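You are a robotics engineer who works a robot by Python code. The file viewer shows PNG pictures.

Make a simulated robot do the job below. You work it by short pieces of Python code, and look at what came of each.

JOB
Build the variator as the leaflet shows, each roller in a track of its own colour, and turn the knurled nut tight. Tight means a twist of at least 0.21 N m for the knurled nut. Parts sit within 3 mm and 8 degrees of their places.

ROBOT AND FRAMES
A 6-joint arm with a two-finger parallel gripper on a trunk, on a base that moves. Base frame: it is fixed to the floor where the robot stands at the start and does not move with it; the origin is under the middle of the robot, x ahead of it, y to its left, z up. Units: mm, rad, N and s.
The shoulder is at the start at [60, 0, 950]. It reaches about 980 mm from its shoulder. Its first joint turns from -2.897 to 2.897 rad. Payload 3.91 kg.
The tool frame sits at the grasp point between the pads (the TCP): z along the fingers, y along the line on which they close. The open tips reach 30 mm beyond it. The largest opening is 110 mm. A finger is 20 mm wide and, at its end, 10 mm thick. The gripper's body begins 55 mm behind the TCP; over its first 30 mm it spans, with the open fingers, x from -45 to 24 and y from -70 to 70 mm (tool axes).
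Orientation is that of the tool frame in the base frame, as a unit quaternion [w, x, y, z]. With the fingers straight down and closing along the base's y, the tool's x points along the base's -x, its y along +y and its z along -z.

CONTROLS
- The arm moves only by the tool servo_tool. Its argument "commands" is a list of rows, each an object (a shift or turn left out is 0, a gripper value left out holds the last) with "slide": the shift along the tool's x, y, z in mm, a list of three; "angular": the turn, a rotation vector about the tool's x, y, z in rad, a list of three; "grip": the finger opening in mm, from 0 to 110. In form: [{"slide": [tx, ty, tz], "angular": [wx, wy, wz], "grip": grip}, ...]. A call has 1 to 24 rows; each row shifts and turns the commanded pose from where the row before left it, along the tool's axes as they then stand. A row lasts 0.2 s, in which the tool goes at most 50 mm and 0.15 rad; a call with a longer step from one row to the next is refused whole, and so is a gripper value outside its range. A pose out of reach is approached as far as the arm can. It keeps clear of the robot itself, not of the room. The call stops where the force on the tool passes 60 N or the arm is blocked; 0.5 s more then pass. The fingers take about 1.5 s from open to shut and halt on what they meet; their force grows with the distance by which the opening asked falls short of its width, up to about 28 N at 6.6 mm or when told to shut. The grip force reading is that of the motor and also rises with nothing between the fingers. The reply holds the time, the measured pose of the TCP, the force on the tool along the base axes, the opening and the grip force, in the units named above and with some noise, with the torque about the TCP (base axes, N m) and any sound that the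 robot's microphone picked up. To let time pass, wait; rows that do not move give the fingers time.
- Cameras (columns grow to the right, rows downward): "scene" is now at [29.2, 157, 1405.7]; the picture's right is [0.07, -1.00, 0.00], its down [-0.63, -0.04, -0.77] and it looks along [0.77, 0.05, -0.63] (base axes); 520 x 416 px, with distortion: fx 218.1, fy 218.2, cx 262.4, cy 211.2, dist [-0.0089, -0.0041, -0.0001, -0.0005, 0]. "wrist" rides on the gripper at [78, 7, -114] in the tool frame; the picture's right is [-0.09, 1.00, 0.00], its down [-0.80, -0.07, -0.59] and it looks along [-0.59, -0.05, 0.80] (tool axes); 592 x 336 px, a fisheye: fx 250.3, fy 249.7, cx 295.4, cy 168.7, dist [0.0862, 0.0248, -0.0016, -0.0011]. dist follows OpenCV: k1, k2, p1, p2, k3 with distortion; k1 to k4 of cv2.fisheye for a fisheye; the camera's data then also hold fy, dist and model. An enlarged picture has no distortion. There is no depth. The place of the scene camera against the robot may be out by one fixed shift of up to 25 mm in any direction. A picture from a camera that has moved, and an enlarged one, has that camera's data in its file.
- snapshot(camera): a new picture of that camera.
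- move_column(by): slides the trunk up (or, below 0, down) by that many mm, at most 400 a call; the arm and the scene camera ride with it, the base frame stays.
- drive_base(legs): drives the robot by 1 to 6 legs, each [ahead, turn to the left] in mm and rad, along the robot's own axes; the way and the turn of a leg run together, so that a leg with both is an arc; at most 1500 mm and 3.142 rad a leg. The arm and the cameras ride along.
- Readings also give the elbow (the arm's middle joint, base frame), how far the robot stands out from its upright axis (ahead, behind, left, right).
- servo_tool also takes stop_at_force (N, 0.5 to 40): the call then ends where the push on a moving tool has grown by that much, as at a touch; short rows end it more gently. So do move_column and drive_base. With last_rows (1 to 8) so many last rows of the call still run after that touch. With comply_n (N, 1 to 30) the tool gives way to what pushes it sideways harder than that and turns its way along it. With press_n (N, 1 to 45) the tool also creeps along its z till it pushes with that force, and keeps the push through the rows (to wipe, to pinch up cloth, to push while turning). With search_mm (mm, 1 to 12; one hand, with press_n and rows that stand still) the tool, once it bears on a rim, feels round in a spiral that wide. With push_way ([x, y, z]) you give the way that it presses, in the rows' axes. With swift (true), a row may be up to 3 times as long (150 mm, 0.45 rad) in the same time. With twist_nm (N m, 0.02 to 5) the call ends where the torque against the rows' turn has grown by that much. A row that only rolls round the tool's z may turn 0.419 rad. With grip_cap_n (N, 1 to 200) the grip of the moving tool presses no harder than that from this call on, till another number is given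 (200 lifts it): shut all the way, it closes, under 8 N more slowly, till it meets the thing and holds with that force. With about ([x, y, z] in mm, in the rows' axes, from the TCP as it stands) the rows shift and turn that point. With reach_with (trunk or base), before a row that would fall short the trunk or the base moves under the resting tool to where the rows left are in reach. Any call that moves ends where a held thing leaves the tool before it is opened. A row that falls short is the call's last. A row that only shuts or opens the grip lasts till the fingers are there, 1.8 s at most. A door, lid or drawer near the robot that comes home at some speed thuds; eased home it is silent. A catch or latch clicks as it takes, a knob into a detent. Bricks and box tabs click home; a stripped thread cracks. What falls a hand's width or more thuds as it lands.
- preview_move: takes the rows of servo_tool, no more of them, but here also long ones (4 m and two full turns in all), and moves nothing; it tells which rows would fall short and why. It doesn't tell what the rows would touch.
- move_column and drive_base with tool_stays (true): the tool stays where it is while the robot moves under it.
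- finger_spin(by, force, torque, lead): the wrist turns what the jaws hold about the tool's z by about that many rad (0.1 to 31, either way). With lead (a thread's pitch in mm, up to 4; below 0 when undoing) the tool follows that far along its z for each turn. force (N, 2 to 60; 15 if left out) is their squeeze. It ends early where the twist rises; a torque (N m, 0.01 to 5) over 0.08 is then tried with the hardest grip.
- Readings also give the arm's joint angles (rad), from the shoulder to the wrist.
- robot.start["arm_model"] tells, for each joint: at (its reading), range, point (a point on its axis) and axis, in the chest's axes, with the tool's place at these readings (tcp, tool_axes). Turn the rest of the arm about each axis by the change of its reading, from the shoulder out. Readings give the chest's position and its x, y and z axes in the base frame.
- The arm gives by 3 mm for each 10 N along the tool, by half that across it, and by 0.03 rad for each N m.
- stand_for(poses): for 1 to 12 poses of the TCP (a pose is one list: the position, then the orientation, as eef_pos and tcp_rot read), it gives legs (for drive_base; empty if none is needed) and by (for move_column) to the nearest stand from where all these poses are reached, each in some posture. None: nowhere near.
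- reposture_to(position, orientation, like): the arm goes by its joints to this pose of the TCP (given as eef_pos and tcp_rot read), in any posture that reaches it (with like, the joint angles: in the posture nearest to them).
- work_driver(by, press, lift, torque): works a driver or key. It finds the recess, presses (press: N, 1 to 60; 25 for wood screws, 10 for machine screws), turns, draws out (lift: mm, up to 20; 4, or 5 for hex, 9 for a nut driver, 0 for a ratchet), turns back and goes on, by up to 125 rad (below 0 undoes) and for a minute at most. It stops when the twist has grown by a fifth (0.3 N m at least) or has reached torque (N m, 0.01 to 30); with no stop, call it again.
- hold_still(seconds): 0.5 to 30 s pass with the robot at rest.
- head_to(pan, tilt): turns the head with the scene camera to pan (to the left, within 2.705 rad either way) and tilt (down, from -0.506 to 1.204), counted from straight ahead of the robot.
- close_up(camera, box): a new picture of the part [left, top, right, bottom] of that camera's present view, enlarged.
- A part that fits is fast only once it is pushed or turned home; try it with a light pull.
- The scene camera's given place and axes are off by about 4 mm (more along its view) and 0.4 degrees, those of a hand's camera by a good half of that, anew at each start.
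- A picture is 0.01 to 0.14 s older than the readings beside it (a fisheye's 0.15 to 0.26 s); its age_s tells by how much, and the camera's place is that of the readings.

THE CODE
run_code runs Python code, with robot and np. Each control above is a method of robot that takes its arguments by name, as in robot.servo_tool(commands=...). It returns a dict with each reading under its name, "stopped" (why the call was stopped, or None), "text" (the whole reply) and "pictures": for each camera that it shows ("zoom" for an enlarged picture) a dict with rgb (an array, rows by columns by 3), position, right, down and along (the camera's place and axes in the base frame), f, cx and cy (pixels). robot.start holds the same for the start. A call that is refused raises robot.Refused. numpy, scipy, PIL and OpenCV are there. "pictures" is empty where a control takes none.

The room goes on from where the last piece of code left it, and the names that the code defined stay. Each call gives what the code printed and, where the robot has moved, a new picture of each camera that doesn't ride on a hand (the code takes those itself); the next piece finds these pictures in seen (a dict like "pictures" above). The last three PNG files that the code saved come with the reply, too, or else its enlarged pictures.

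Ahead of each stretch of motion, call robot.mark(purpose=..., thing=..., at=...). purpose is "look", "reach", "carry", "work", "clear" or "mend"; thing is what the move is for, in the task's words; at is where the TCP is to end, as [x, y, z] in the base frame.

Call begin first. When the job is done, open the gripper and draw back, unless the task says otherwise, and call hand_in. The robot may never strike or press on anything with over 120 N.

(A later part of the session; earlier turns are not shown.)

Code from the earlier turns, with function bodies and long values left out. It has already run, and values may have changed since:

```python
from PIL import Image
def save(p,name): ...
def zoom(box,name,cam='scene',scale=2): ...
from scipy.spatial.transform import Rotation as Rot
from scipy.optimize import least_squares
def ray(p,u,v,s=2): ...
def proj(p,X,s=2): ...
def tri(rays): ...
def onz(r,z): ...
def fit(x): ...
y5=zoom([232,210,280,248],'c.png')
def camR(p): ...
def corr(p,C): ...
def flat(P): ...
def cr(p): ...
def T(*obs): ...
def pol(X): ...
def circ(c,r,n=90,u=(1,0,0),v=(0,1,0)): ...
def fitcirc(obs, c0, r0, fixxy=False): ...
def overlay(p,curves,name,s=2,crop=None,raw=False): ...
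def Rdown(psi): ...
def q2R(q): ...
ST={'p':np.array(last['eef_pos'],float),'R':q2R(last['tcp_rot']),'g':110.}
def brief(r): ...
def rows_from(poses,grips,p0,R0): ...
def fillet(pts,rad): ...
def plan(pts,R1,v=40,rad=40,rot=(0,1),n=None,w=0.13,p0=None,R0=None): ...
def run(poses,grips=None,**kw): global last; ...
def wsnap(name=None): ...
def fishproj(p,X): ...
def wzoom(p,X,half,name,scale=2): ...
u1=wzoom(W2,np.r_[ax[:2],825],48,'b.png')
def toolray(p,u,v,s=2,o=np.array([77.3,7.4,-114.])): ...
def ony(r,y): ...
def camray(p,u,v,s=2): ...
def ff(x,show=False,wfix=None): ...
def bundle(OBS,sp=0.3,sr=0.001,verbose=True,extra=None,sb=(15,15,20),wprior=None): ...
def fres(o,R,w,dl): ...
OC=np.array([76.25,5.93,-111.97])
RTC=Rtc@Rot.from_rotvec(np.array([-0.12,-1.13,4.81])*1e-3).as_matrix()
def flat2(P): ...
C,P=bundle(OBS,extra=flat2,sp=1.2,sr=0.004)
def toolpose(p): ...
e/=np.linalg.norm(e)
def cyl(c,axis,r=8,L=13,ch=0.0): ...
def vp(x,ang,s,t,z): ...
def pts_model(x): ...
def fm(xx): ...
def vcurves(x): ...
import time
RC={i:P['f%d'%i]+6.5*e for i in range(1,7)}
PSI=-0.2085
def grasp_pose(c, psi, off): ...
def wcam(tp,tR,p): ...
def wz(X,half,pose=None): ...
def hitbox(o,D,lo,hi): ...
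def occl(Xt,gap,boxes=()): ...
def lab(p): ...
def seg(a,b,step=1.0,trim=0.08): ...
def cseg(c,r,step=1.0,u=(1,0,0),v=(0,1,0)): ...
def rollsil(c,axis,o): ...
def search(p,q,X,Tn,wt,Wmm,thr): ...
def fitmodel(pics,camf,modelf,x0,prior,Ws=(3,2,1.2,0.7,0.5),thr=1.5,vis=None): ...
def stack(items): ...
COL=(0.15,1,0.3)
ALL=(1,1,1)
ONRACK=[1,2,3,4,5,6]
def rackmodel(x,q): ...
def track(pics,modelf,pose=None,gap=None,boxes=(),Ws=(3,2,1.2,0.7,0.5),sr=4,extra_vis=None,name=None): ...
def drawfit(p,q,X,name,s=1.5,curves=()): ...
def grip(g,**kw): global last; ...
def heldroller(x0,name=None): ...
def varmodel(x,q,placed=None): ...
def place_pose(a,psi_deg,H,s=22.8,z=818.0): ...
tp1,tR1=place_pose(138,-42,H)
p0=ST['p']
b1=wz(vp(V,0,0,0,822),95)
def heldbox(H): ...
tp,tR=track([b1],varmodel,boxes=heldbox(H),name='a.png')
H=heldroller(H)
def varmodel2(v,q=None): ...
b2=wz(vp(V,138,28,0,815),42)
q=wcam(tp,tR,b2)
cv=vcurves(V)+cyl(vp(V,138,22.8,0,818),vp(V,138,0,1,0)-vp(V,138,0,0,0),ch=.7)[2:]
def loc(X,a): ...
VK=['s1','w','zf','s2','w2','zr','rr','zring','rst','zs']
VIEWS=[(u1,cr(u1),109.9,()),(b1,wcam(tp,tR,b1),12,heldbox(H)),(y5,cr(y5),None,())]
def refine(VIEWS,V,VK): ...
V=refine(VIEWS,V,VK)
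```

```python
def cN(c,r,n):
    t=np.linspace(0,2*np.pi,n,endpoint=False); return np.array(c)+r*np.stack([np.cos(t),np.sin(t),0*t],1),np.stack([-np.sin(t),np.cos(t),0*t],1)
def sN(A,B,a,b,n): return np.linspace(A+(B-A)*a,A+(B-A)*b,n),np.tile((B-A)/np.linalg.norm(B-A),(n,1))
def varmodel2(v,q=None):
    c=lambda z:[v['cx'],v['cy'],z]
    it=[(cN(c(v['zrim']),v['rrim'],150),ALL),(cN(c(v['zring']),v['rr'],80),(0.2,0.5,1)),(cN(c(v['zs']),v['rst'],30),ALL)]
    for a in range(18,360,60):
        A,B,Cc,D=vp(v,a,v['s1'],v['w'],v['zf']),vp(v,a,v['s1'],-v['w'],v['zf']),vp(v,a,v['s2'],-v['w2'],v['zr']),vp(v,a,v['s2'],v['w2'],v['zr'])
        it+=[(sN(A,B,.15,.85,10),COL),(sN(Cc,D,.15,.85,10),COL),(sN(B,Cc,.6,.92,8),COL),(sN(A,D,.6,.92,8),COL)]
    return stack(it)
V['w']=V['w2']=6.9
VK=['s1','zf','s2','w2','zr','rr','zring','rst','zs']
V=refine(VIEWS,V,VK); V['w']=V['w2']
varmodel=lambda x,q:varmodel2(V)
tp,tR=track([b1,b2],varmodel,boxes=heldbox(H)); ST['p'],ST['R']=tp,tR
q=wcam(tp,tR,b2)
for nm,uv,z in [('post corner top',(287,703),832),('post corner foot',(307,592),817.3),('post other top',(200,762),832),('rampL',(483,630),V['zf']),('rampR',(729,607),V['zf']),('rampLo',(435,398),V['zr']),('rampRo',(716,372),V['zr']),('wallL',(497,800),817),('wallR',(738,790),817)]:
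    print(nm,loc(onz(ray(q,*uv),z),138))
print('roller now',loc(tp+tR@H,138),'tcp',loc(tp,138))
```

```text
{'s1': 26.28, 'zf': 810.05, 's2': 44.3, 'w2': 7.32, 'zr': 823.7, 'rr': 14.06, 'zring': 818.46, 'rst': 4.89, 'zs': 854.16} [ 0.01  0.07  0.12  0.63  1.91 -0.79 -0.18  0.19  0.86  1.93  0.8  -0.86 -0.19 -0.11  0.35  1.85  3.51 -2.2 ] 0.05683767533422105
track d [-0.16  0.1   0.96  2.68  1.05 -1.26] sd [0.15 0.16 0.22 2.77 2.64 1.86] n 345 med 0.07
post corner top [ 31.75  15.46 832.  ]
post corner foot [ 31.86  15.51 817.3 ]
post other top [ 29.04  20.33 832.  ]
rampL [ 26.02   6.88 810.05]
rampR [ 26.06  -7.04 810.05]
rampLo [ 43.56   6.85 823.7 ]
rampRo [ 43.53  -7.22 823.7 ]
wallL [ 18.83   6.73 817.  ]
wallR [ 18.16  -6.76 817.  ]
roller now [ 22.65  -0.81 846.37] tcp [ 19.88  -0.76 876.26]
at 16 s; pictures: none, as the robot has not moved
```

```python
H=np.array([2.75,0,29.7])
def vtrack(a,H,name=None):
    b1=wz(vp(V,0,0,0,822),105); b2=wz(vp(V,a,28,0,815),50)
    tp,tR=track([b1,b2],varmodel,boxes=heldbox(H) if H is not None else (),Ws=(2.2,1.5,1,0.6,0.4),name=name,extra_vis=rollvis); ST['p'],ST['R']=tp,tR
    yaw=np.degrees(np.arctan2(-tR[1,0],-tR[0,0]))-V['th']
    print('tcp',loc(tp,a),'yaw %.2f'%yaw,'tilt',tR[:2,2]*1e3, 'roller',None if H is None else loc(tp+tR@H,a)); return b1,b2
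PLACED=[]
def rollvis(o,X):
    m=np.ones(len(X),bool)
    for a in PLACED: m&=~hitbox(loc(o,a),np.array([loc(x,a) for x in X])-loc(o,a),[13.5,-7.5,810.5],[32,7.5,827])
    return m
tp1,tR1=place_pose(138,-42,H,22.5,827.5)
run(plan([tp1+[0,0,8],tp1],tR1,v=7,rad=6))
b1,b2=vtrack(138,H,'a.png')
```

```text
{'time_s': 16.7, 'stopped': None, 'eef_pos': [839.6, 509.8, 857.1], 'tcp_rot': [0.002, 0.363, 0.932, -0.002], 'ft_force': [0.5, -0.7, 0.0], 'moment': [0.0, 0.03, 0.02], 'finger_gap': 12.0, 'gripper_force': 27.8}
  >> ["joints allow a turn about the tool's z of: [1.745, -4.014]"]
  rows 4 meas-cmd [-1.75 -1.4  -0.1 ] [-5.17 -2.29 -4.56]
track d [-0.03 -0.67  1.44 -0.84 -0.87 -4.15] sd [0.12 0.12 0.2  2.9  2.81 1.98] n 332 med 0.07
tcp [ 19.32   0.51 858.64] yaw -42.24 tilt [ 0.87 -0.84] roller [ 22.04   0.5  828.94]
at 17 s; pictures: scene, a.png
```

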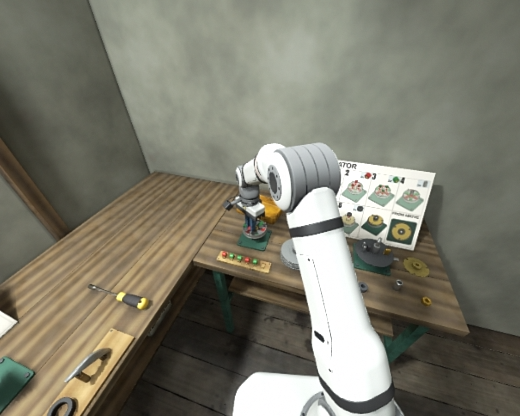

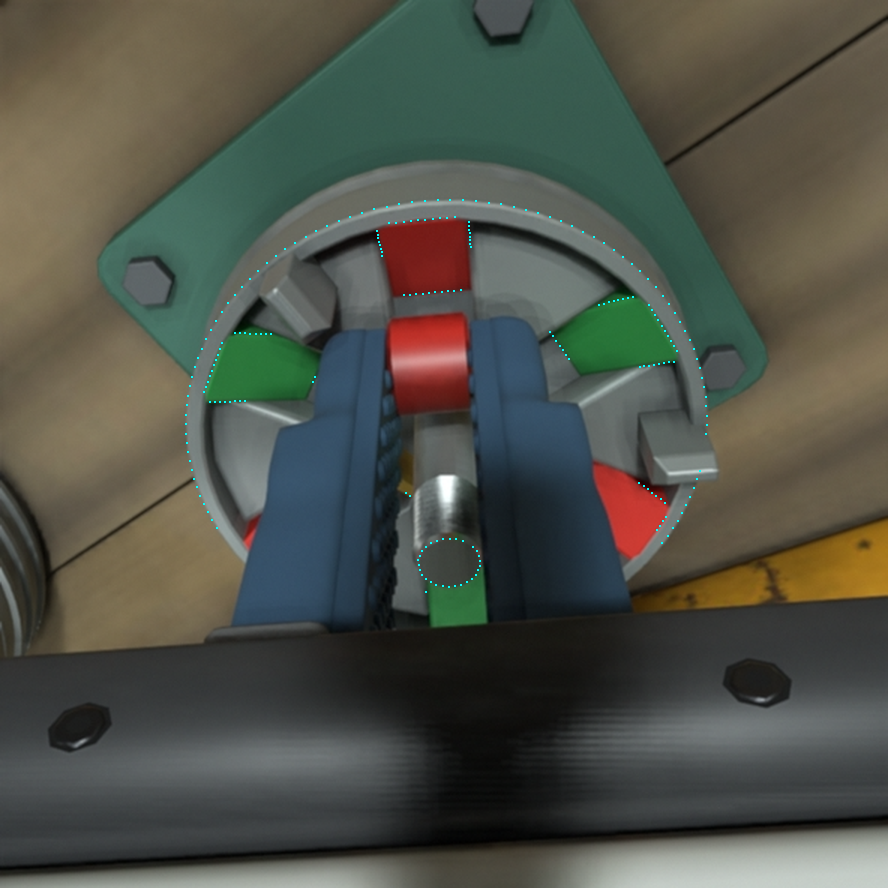

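```python
time.sleep(0.5)
b1,b2=vtrack(138,H); print(b1['age_s'],b1['position'])
r=robot.hold_still(seconds=0.5); last=r; brief(r)
b1,b2=vtrack(138,H); print(b1['age_s'],b1['position'])
```

```text
track d [ 0.03  0.07  0.01 -1.16  0.02 -1.83] sd [0.12 0.12 0.2  2.93 2.8  1.97] n 327 med 0.06
tcp [ 19.35   0.44 858.65] yaw -42.34 tilt [ 0.84 -2.01] roller [ 22.04   0.45 828.95]
0.214 [787.3 566.8 969.9]
{'time_s': 17.2, 'stopped': None, 'eef_pos': [839.6, 509.8, 857.2], 'tcp_rot': [0.002, 0.363, 0.932, -0.002], 'ft_force': [0.1, 0.1, 0.3], 'moment': [0.03, -0.04, 0.04], 'finger_gap': 12.0, 'gripper_force': 27.8}
  >> ['mean force: [0.06, 0.09, -0.26]']
track d [ 0.05  0.37 -1.46 -1.19 -0.5  -0.65] sd [0.12 0.12 0.2  3.04 2.89 2.02] n 301 med 0.07
tcp [ 19.56   0.13 857.2 ] yaw -42.38 tilt [ 1.34 -3.2 ] roller [ 22.22   0.15 827.49]
0.225 [787.3 566.8 970. ]
at 17 s; pictures: scene, 062_zoom.png, 064_zoom.png, 065_zoom.png
```

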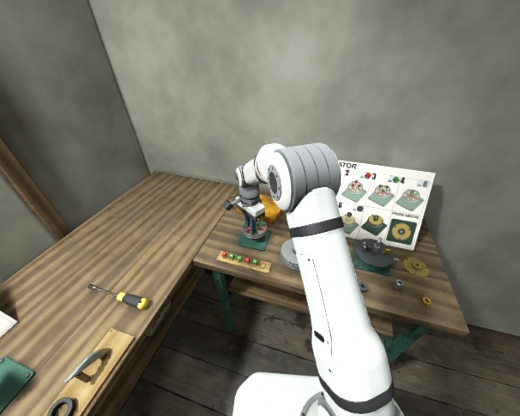

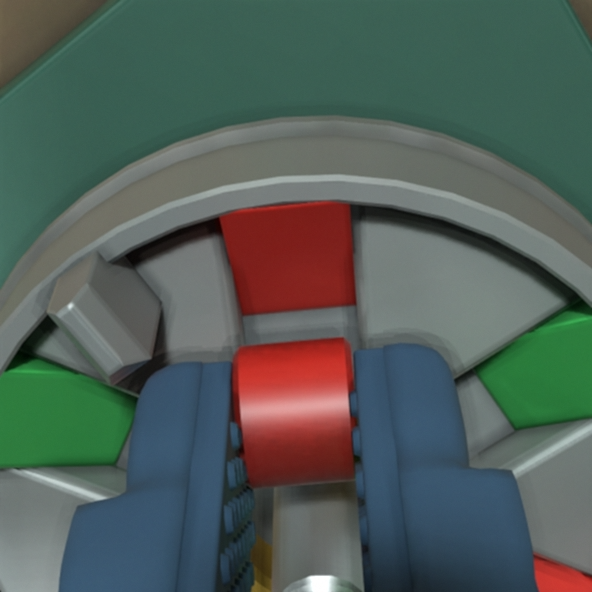

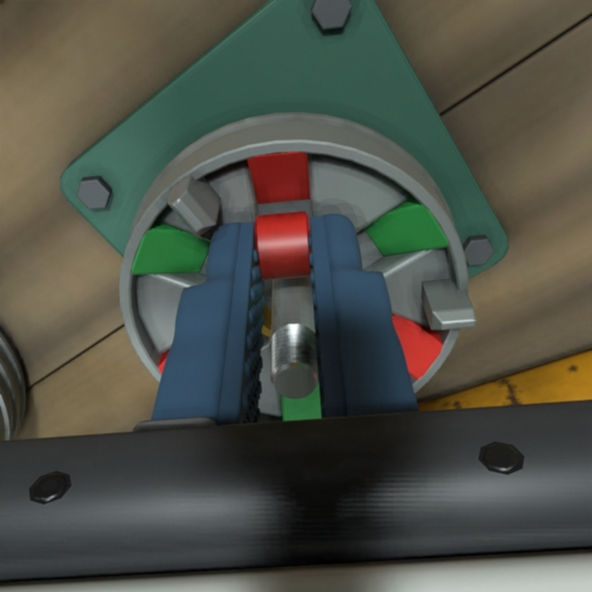

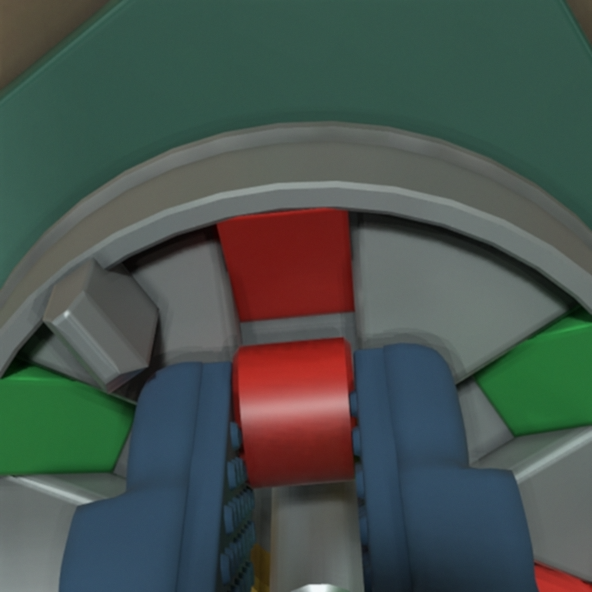

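```python
def settle(ps,n=2): return ps+[ps[-1]]*n
tp1,tR1=place_pose(138,-42,H,22.6,819.6)
run(settle(plan([tp1],tR1,v=3)),stop_at_force=4)
b1,b2=vtrack(138,H,'a.png')
```

```text
{'time_s': 18.7, 'stopped': "stopped in row 5: the force on the tool changed by as much as was asked; the commanded pose now lies on the row's line, as far along as the tool got", 'eef_pos': [840.2, 508.2, 850.6], 'tcp_rot': [0.0, 0.36, 0.933, -0.001], 'ft_force': [0.0, 0.1, 0.8], 'moment': [0.04, -0.01, -0.02], 'finger_gap': 12.0, 'gripper_force': 28.3}
  >> ["joints allow a turn about the tool's z of: [1.745, -4.014]", "stopped in row 5: the force on the tool changed by as much as was asked; the commanded pose now lies on the row's line, as far along as the tool got"]
  rows 6 meas-cmd [-1.08 -3.07  1.3 ] [-1.87  0.72  1.76]
track d [ 0.8  -1.04  1.47 -2.07 -0.4   0.95] sd [0.1  0.11 0.21 3.19 2.98 2.1 ] n 269 med 0.07
tcp [ 18.56   0.23 850.77] yaw -41.95 tilt [ 0.4  -2.07] roller [ 21.26   0.27 821.06]
at 19 s; pictures: scene, a.png
```

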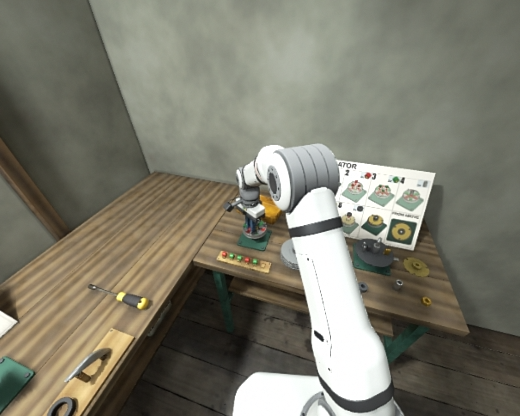

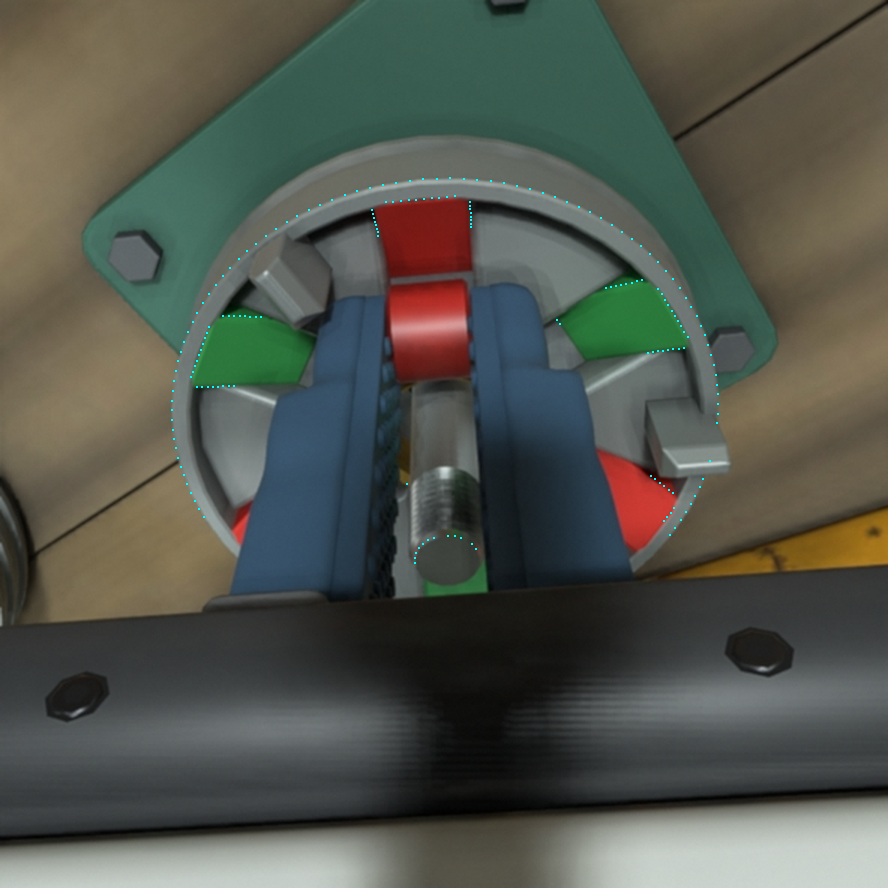

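```python
robot.mark(purpose='clear',thing='first red roller',at=(ST['p']+[0,0,40]).tolist())
grip(16.5)
b1,b2=vtrack(138,None); Image.fromarray(np.asarray(b2['rgb']).astype(np.uint8)).save('a.png')
```

```text
{'time_s': 19.9, 'stopped': None, 'eef_pos': [840.3, 508.2, 850.6], 'tcp_rot': [0.0, 0.36, 0.933, -0.001], 'ft_force': [0.0, -0.8, 0.6], 'moment': [-0.03, 0.0, 0.02], 'finger_gap': 16.8, 'gripper_force': 0.1}
  >> ['mean force: [-0.51, -0.12, 1.07]', "joints allow a turn about the tool's z of: [1.745, -4.014]"]
track d [ 0.05 -0.08 -0.05 -0.31 -0.15  0.49] sd [0.11 0.11 0.22 3.15 3.07 2.21] n 290 med 0.07
tcp [ 18.47   0.26 850.72] yaw -41.92 tilt [ 0.55 -2.38] roller None
at 20 s; pictures: scene, a.png
```

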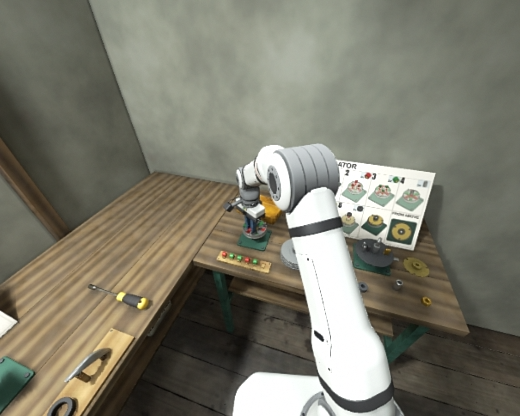

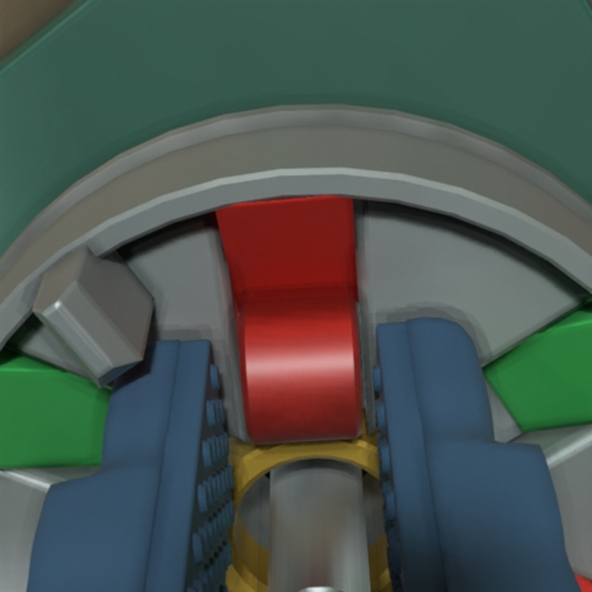

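```python
PLACED.append(138)
def rtrack(i,name=None):
    a1=wz(RC[i],70); others=[j for j in ONRACK if j!=i]
    pics=[a1]
    lo=[j for j in others if j>i]; hi=[j for j in others if j<i]
    pics.append(wz((RC[i]+P['screwL'])/2+10*e,115)); pics.append(wz((RC[i]+P['screwR'])/2-10*e,115))
    tp,tR=track(pics,rackmodel,name=name,Ws=(3,2,1.2,0.7,0.5)); ST['p'],ST['R']=tp,tR
    h=tR.T@(RC[i]-tp); print('roller in tool',h,'rot',Rot.from_matrix(tR@Rdown(PSI).T).as_rotvec()*1e3); return h
def to_rack(i,off,thing):
    gp,gR=grasp_pose(RC[i],PSI,off); p0=ST['p']
    robot.mark(purpose='reach',thing=thing,at=gp.tolist())
    ps=plan([[p0[0],p0[1],900],[gp[0],gp[1],890],gp],gR,v=36,rad=[22,50],rot=(0.25,0.8))
    gs=[None if (p[2]<875 and np.hypot(*(p-p0)[:2])<10) else 20.5 for p,R in ps]
    run(settle(ps),gs+[20.5]*2); return gp,gR
gp,gR=to_rack(4,[-4,0,32.7],'second red roller')
h=rtrack(4,'a.png')
zz=zoom([232,210,280,248],'b.png',scale=1)
```

```text
{'time_s': 22.4, 'stopped': None, 'eef_pos': [721.0, 507.5, 814.4], 'tcp_rot': [0.002, 0.103, 0.995, 0.0], 'ft_force': [0.3, -0.4, -0.5], 'moment': [0.0, 0.02, -0.02], 'finger_gap': 20.8, 'gripper_force': 0.0}
  >> ['mean force: [-0.18, 0.59, -0.29]', "joints allow a turn about the tool's z of: [2.269, -3.665]"]
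  rows 12 meas-cmd [-0.3  -3.89 -0.3 ] [-0.42 -3.98  2.2 ]
track d [ 1.05 -2.06 -0.4  -0.96 -0.22  3.06] sd [0.14 0.09 0.15 1.59 3.61 1.09] n 633 med 0.15
roller in tool [-2.54  1.82 32.3 ] rot [-0.96 -0.22  3.06]
b.png 10.83 times; it has an f, cx and cy of its own 2362.9 329.5 15.8 (417, 520, 3)
at 22 s; pictures: scene, a.png, b.png
```

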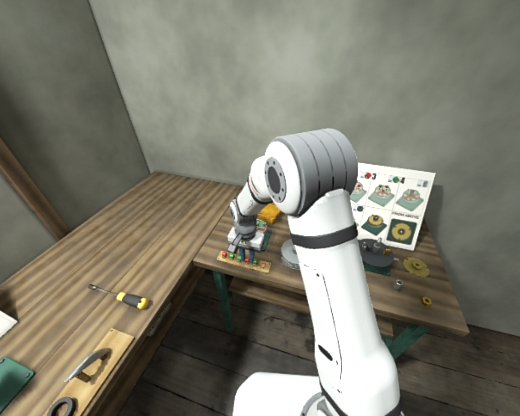

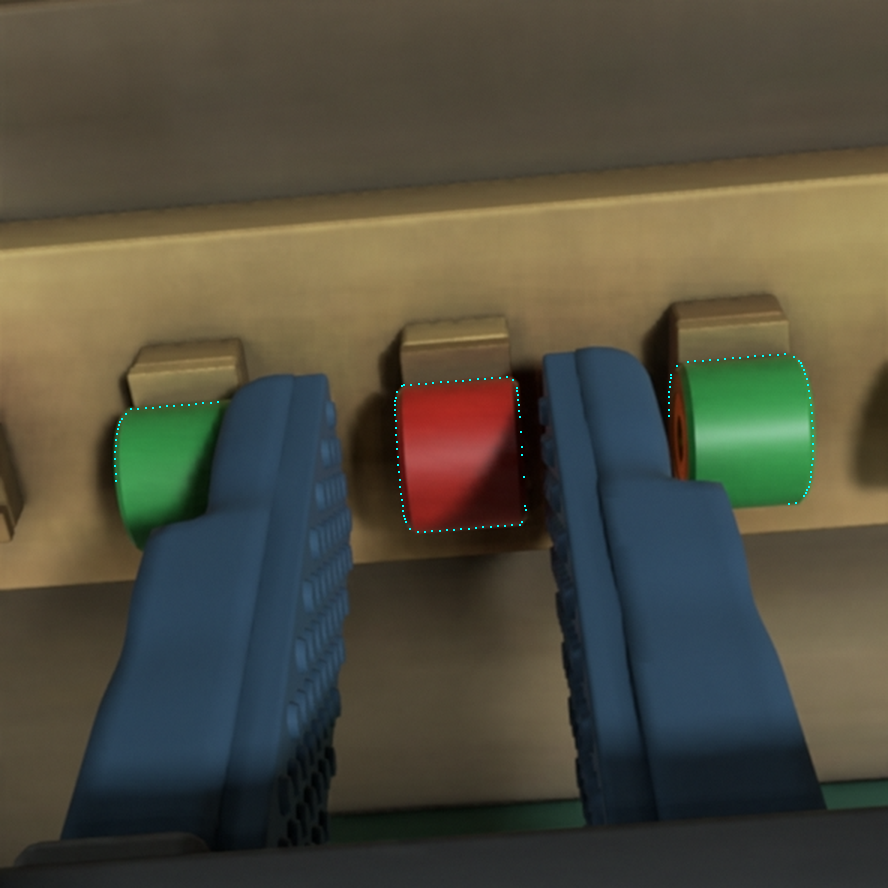

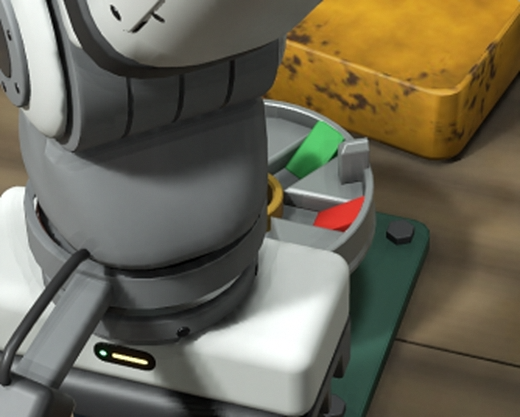

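```python
def close_on(i,off,center=True):
    global H
    gp,gR=grasp_pose(RC[i],PSI,off)
    if center: run([(gp,ST['R']),(gp,ST['R'])],[None,0])
    else: grip(0)
    ONRACK.remove(i); c=ST['p'].copy()
    h=rtrack(i); h[1]=0; H=heldroller(h,'a.png'); return H
H=close_on(4,[-4,0,32.7])
```

```text
{'time_s': 23.3, 'stopped': None, 'eef_pos': [719.6, 510.4, 814.1], 'tcp_rot': [0.002, 0.103, 0.995, 0.0], 'ft_force': [-0.2, 0.0, 0.5], 'moment': [0.01, -0.02, 0.0], 'finger_gap': 12.1, 'gripper_force': 27.5}
  >> ["joints allow a turn about the tool's z of: [2.269, -3.665]"]
  rows 2 meas-cmd [-1.7  -0.99 -0.6 ] [ 0.55 -3.76 -0.85]
track d [ 0.    0.   -1.1   1.32 -0.57  0.32] sd [0.15 0.1  0.13 1.74 3.67 1.21] n 468 med 0.14
roller in tool [-3.98 -0.03 31.6 ] rot [ 0.35 -0.78  3.37]
held [-4.03  0.   31.53  4.11  1.86] [ 0.36  0.1   0.67 23.76 28.16] 28 0.05
at 23 s; pictures: scene, a.png
```

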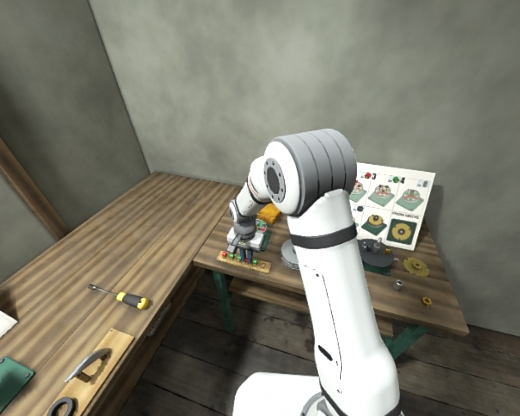

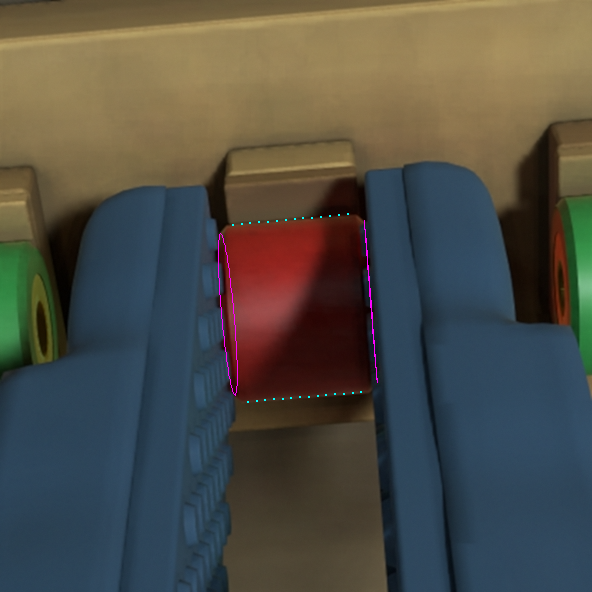

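```python
def to_track(a,psi,thing,zc=918,zh=830,s=23.0,rad2=20,rot=(0.15,0.75),v=36):
    tp1,tR1=place_pose(a,psi,H,s,zh); p0=ST['p']
    robot.mark(purpose='carry',thing=thing,at=place_pose(a,psi,H,s,819)[0].tolist())
    ps=plan([[p0[0],p0[1],zc-8],[tp1[0],tp1[1],zc],tp1+[0,0,12]],tR1,v=v,rad=[70,rad2],rot=rot)
    # keep the end speed for a short, slower last stretch
    ps=ps[:-1]+[(tp1+[0,0,dz],tR1) for dz in (9,3,0)]
    run(settle(ps)); return ps
ps=to_track(18,18,'second red roller'); print(np.array([p for p,R in ps]))
b1,b2=vtrack(18,H,'a.png'); H2=heldroller(H)
```

```text
{'time_s': 26.4, 'stopped': None, 'eef_pos': [872.1, 502.3, 861.8], 'tcp_rot': [0.001, -0.154, 0.988, 0.0], 'ft_force': [-0.9, -0.6, 0.6], 'moment': [-0.02, 0.0, 0.02], 'finger_gap': 12.1, 'gripper_force': 27.9}
  >> ['mean force: [-0.17, 0.05, -0.13]', "joints allow a turn about the tool's z of: [2.793, -2.967]"]
  rows 15 meas-cmd [-1.93 -1.38  0.27] [ 0.31 -1.98  0.31]
[[721.3  511.4  818.74]
 [721.3  511.4  834.15]
 [722.96 511.31 859.75]
 [736.03 510.65 890.12]
 [763.73 509.25 908.78]
 [797.08 507.57 913.97]
 [830.91 505.86 915.74]
 [864.14 504.18 915.71]
 [874.03 503.68 894.08]
 [874.03 503.68 878.67]
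 [874.03 503.68 870.53]
 [874.03 503.68 864.53]
 [874.03 503.68 861.53]]
track d [-0.71  1.14  1.19 -0.86 -0.15 -1.22] sd [0.1  0.1  0.13 2.13 2.23 1.76] n 473 med 0.07
tcp [ 18.64   1.3  862.72] yaw 17.93 tilt [ 0.15 -0.86] roller [ 22.67   1.27 831.19]
held [-4.06  0.   31.41 -0.12  0.2 ] [ 0.39  0.1   0.67 26.01 28.62] 17 0.03
at 26 s; pictures: scene, a.png
```

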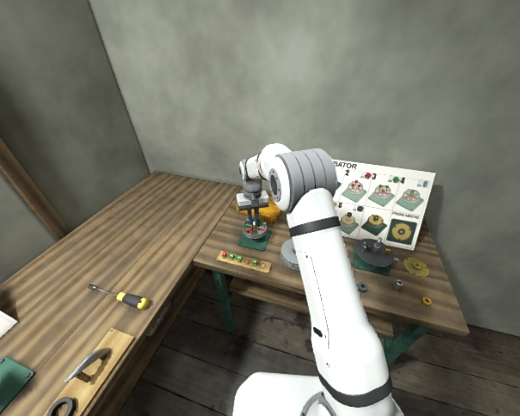

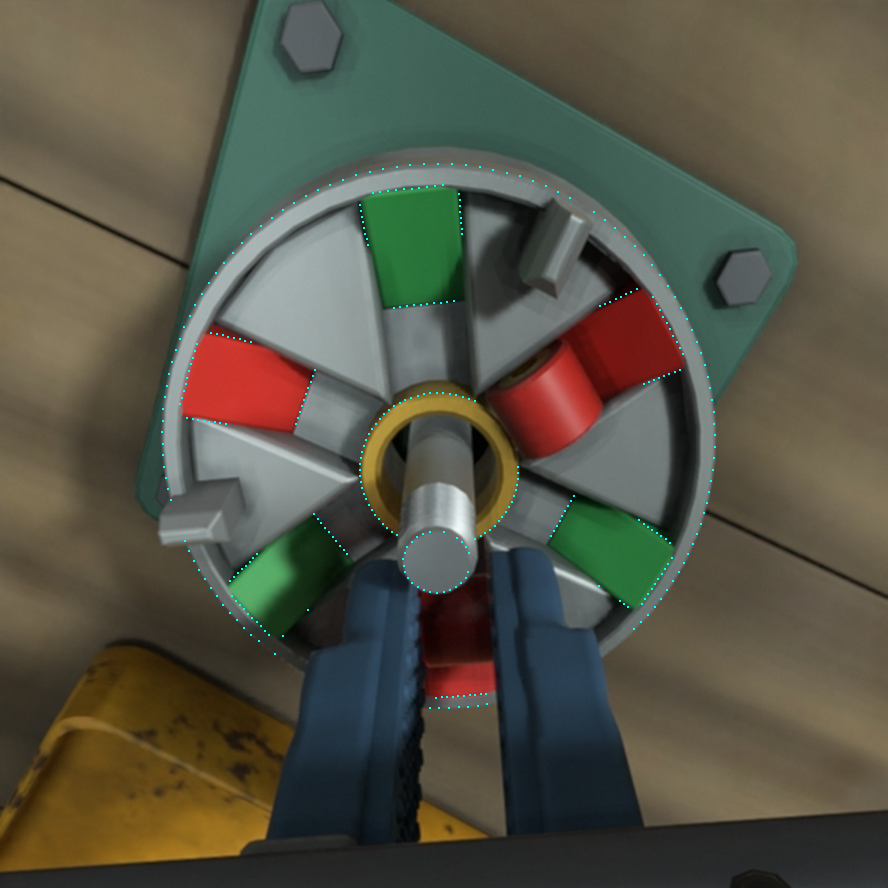

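```python
def seatfit(a,pics,pose=None,name=None):
    tp,tR=pose or (ST['p'],ST['R']); c0=vp(V,a,22.8,0,818); axis=vp(V,a,0,1,0)-vp(V,a,0,0,0); rad=vp(V,a,1,0,0)-vp(V,a,0,0,0)
    def camf(x,p): return wcam(tp-(x[0]*rad+x[1]*axis+[0,0,x[2]]),tR,p)
    def modf(x,q):
        X,Tn=rollsil(c0,axis,q['position']); m=X[:,2]>817.6; return stack([((X[m],Tn[m]),COL)])
    def vis(x,q,X): return ~occl((X-tp)@tR,last['finger_gap'])
    x,sd,n,med,data=fitmodel(pics,camf,modf,np.zeros(3),lambda x:x/[2,0.5,2],Ws=(1.8,1,0.5),vis=vis)
    print('seat',a,x+[22.8,0,818],sd,n,'%.2f'%med)
seatfit(138,[wz(vp(V,138,22,0,818),45)])
H=np.array([-4.05,0,31.5])
def lower(a,psi,zs,s=23.0):
    ps=[place_pose(a,psi,H,s,z) for z in zs]; ps=[(p,R) for p,R in ps]
    run(settle(ps),stop_at_force=4); return vtrack(a,H,'a.png')
b1,b2=lower(18,18,[829,826.5,823.5,820.8,819.3])
```

```text
seat 138 [ 21.97  -0.01 818.06] [0.12 0.36 0.99] 56 0.06
{'time_s': 28.0, 'stopped': None, 'eef_pos': [871.5, 501.8, 850.8], 'tcp_rot': [0.001, -0.154, 0.988, 0.0], 'ft_force': [0.7, -0.5, 2.0], 'moment': [0.01, 0.07, 0.01], 'finger_gap': 12.1, 'gripper_force': 28.4}
  >> ['mean force: [0.03, -0.4, 2.42]', "joints allow a turn about the tool's z of: [2.793, -2.967]"]
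  rows 7 meas-cmd [-2.51 -1.87  0.  ] [ 0.31 -1.98  0.31]
track d [-1.05 -0.1  -0.09 -0.53  0.38 -1.76] sd [0.08 0.08 0.12 2.1  2.15 1.75] n 447 med 0.07
tcp [ 17.92   0.22 850.71] yaw 17.90 tilt [-0.38 -0.53] roller [ 21.95   0.2  819.2 ]
at 28 s; pictures: scene, a.png
```

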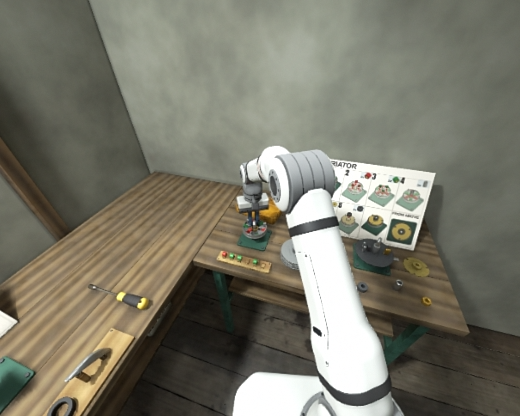

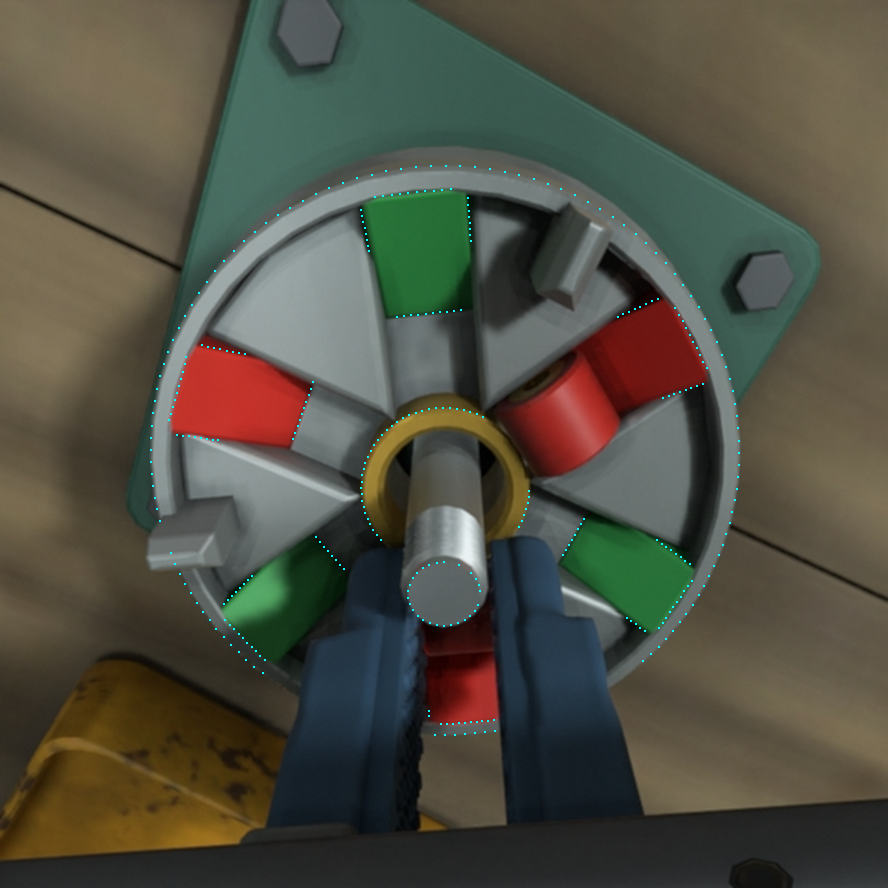

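```python
robot.mark(purpose='clear',thing='second red roller',at=(ST['p']+[0,0,50]).tolist())
grip(16.5); PLACED.append(18)
b1,b2=vtrack(18,None); Image.fromarray(np.asarray(b2['rgb']).astype(np.uint8)).save('b.png')
def to_rack(i,off,thing,zc=905,rot=(0.25,0.8)):
    gp,gR=grasp_pose(RC[i],PSI,off); p0=ST['p']
    robot.mark(purpose='reach',thing=thing,at=gp.tolist())
    ps=plan([[p0[0],p0[1],zc],[gp[0],gp[1],zc-15],gp+[0,0,8]],gR,v=36,rad=[20,50],rot=rot)
    ps=ps[:-1]+[(gp+[0,0,dz],gR) for dz in (5,0)]
    gs=[None if (p[2]<870 and np.hypot(*(p-p0)[:2])<10) else 20.5 for p,R in ps]
    run(settle(ps),gs+[20.5]*2); return gp,gR
gp,gR=to_rack(1,[4,0,33.0],'third red roller',zc=910)
h=rtrack(1,'a.png')
```

```text
{'time_s': 28.8, 'stopped': None, 'eef_pos': [870.6, 500.7, 850.8], 'tcp_rot': [0.0, -0.154, 0.988, -0.001], 'ft_force': [0.0, -1.5, 3.7], 'moment': [-0.06, 0.03, 0.04], 'finger_gap': 16.4, 'gripper_force': 0.0}
  >> ['mean force: [0.02, -1.05, 2.85]', "joints allow a turn about the tool's z of: [2.793, -2.967]"]
track d [ 0.26 -0.78  0.02 -0.7   0.32  0.67] sd [0.08 0.08 0.12 2.12 2.13 1.65] n 451 med 0.07
tcp [ 17.93  -0.6  850.73] yaw 17.94 tilt [-0.7  -1.23] roller None
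{'time_s': 31.7, 'stopped': None, 'eef_pos': [745.5, 595.9, 815.1], 'tcp_rot': [0.003, 0.102, 0.995, 0.001], 'ft_force': [-0.7, -0.2, 0.0], 'moment': [0.03, -0.01, 0.0], 'finger_gap': 20.3, 'gripper_force': 0.0}
  >> ['mean force: [-0.11, 0.08, -0.63]', "joints allow a turn about the tool's z of: [2.094, -3.84]"]
  rows 14 meas-cmd [-2.47 -2.02  0.1 ] [ 1.36 -6.17  4.19]
track d [-1.39  0.89 -0.05  4.63 -1.    5.75] sd [0.17 0.07 0.23 1.5  3.61 0.99] n 632 med 0.14
roller in tool [ 2.46 -0.73 32.95] rot [ 4.63 -1.    5.75]
at 32 s; pictures: scene, b.png, a.png
```

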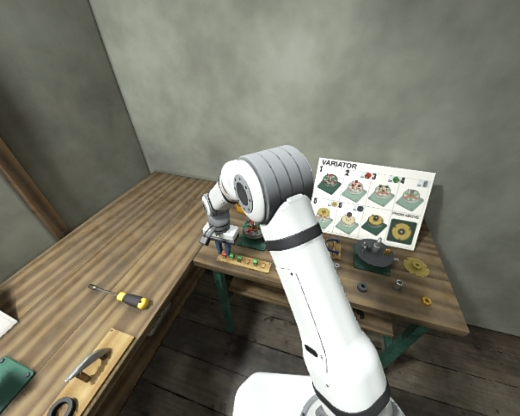

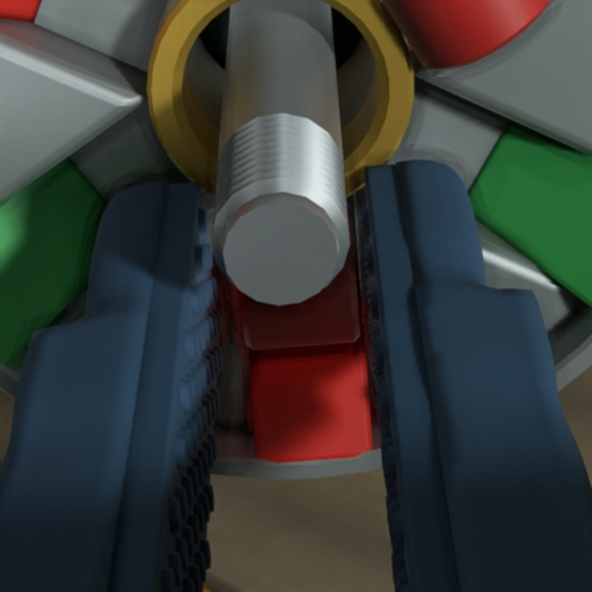

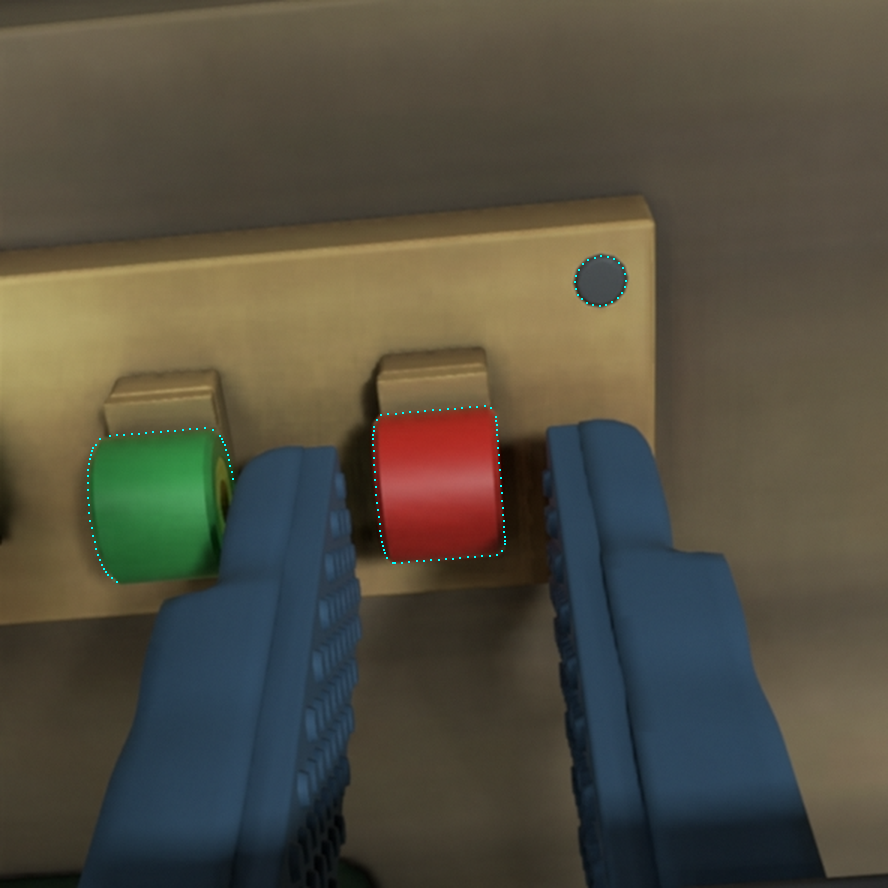

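```python
H=close_on(1,None if 0 else [2.5,0,33],center=False)
ps=to_track(258,78,'third red roller',zc=918,zh=829,s=22.2,rot=(0.1,0.85),v=30); print(len(ps))
b1,b2=vtrack(258,H,'a.png'); H2=heldroller(H)
for a in PLACED: seatfit(a,[wz(vp(V,a,22,0,818),45)])
```

```text
{'time_s': 32.5, 'stopped': None, 'eef_pos': [745.7, 596.0, 814.8], 'tcp_rot': [0.003, 0.102, 0.995, 0.001], 'ft_force': [-0.3, 0.6, 0.2], 'moment': [-0.02, 0.02, -0.02], 'finger_gap': 11.7, 'gripper_force': 28.3}
  >> ['mean force: [0.15, 0.07, -0.24]', "joints allow a turn about the tool's z of: [2.094, -3.84]"]
track d [-0.19  0.03 -0.93  1.1  -0.99  1.67] sd [0.19 0.09 0.27 1.79 3.7  1.25] n 514 med 0.14
roller in tool [ 2.29 -0.75 32.02] rot [ 5.73 -1.99  7.42]
held [ 2.24  0.   32.31  2.49  1.27] [ 0.36  0.1   0.72 23.21 28.35] 28 0.03
{'time_s': 37.4, 'stopped': None, 'eef_pos': [851.3, 475.8, 863.7], 'tcp_rot': [-0.002, -0.623, 0.782, -0.001], 'ft_force': [0.2, 0.3, 0.0], 'moment': [0.01, 0.0, 0.02], 'finger_gap': 11.7, 'gripper_force': 27.9}
  >> ['mean force: [0.14, 0.33, 0.55]', "joints allow a turn about the tool's z of: [4.014, -1.92]"]
  rows 24 meas-cmd [-0.41 -2.61  2.39] [ -4.07   1.86 -10.72]
22
track d [ 2.41 -1.21  2.05 -2.47  0.16 -7.56] sd [0.15 0.13 0.22 2.95 2.88 1.84] n 339 med 0.08
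tcp [ 20.62   2.61 863.36] yaw 77.57 tilt [-0.17 -2.47] roller [ 22.95   2.61 831.06]
held [ 2.28 -0.   32.2   2.86  1.7 ] [ 0.36  0.1   0.73 23.85 28.59] 25 0.02
Traceback (most recent call last):
  File "code35", line 8, in seatfit
    x,sd,n,med,data=fitmodel(pics,camf,modf,np.zeros(3),lambda x:x/[2,0.5,2],Ws=(1.8,1,0.5),vis=vis)
                    ~~~~~~~~^^^^^^^^^^^^^^^^^^^^^^^^^^^^^^^^^^^^^^^^^^^^^^^^^^^^^^^^^^^^^^^^^^^^^^^^
  File "code22", line 59, in fitmodel
    s=least_squares(g,x); x=s.x
  File "code22", line 58, in g
    r=f(x); c=max(0.8,Wmm*1.2); return np.r_[np.sign(r)*c*np.sqrt(np.log1p((r/c)**2))*0.5,prior(x)]
  File "code22", line 56, in f
    return np.concatenate([((proj(camf(x,p),X,1)-m)*n).sum(1)/sc/0.25 for p,X,m,n,sc in data if len(X)])
           ~~~~~~~~~~~~~~^^^^^^^^^^^^^^^^^^^^^^^^^^^^^^^^^^^^^^^^^^^^^^^^^^^^^^^^^^^^^^^^^^^^^^^^^^^^^^^
ValueError: need at least one array to concatenate
at 37 s; pictures: scene, a.png
```

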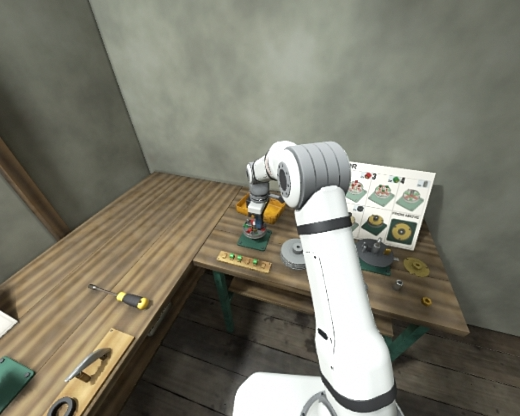

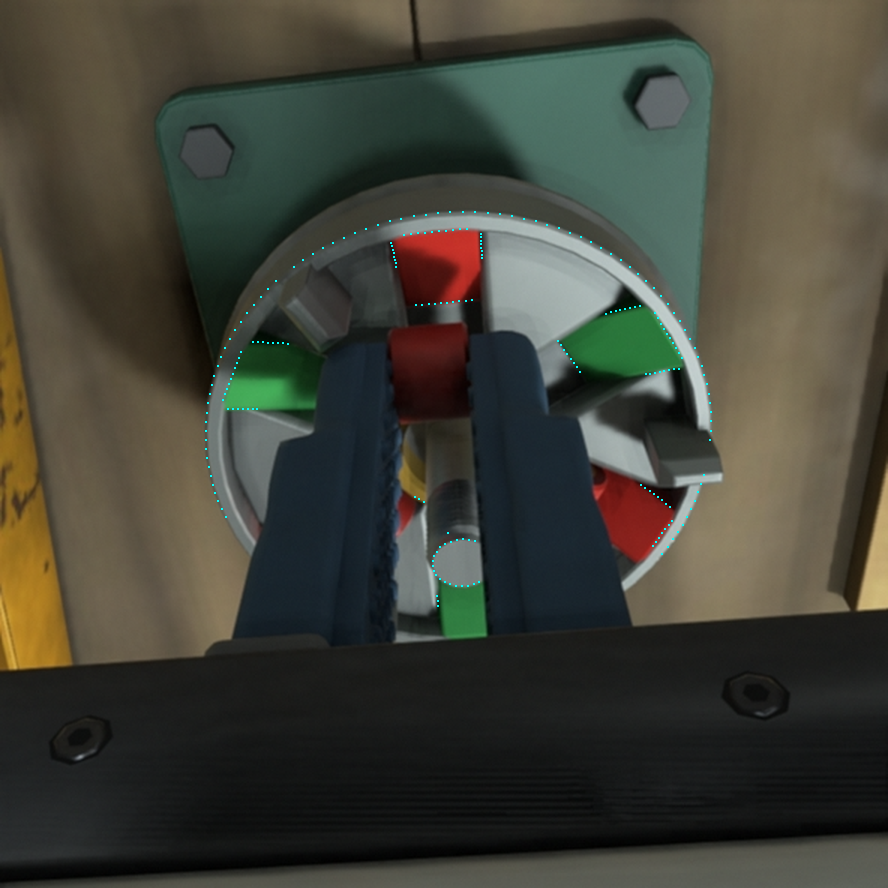

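```python
H=np.array([2.27,0,32.25])
b1,b2=lower(258,78,[830.3,828.5,826,823.5,821,819.3],s=22.2)
```

```text
{'time_s': 39.3, 'stopped': None, 'eef_pos': [850.4, 476.4, 851.0], 'tcp_rot': [-0.002, -0.626, 0.78, -0.001], 'ft_force': [-0.4, -0.1, -0.5], 'moment': [0.01, 0.01, -0.03], 'finger_gap': 11.7, 'gripper_force': 27.5}
  >> ['mean force: [-0.62, 0.1, -0.16]', "joints allow a turn about the tool's z of: [4.014, -1.92]"]
  rows 8 meas-cmd [-1.31 -2.04 -0.55] [-4.07  1.86 -3.53]
track d [ 0.33 -0.2  -0.31 -2.77 -0.03 -1.25] sd [0.12 0.11 0.23 3.22 2.83 2.01] n 276 med 0.10
tcp [ 20.06   0.37 851.24] yaw 77.93 tilt [ 0.03 -2.77] roller [ 22.42   0.39 818.99]
at 39 s; pictures: scene, a.png
```

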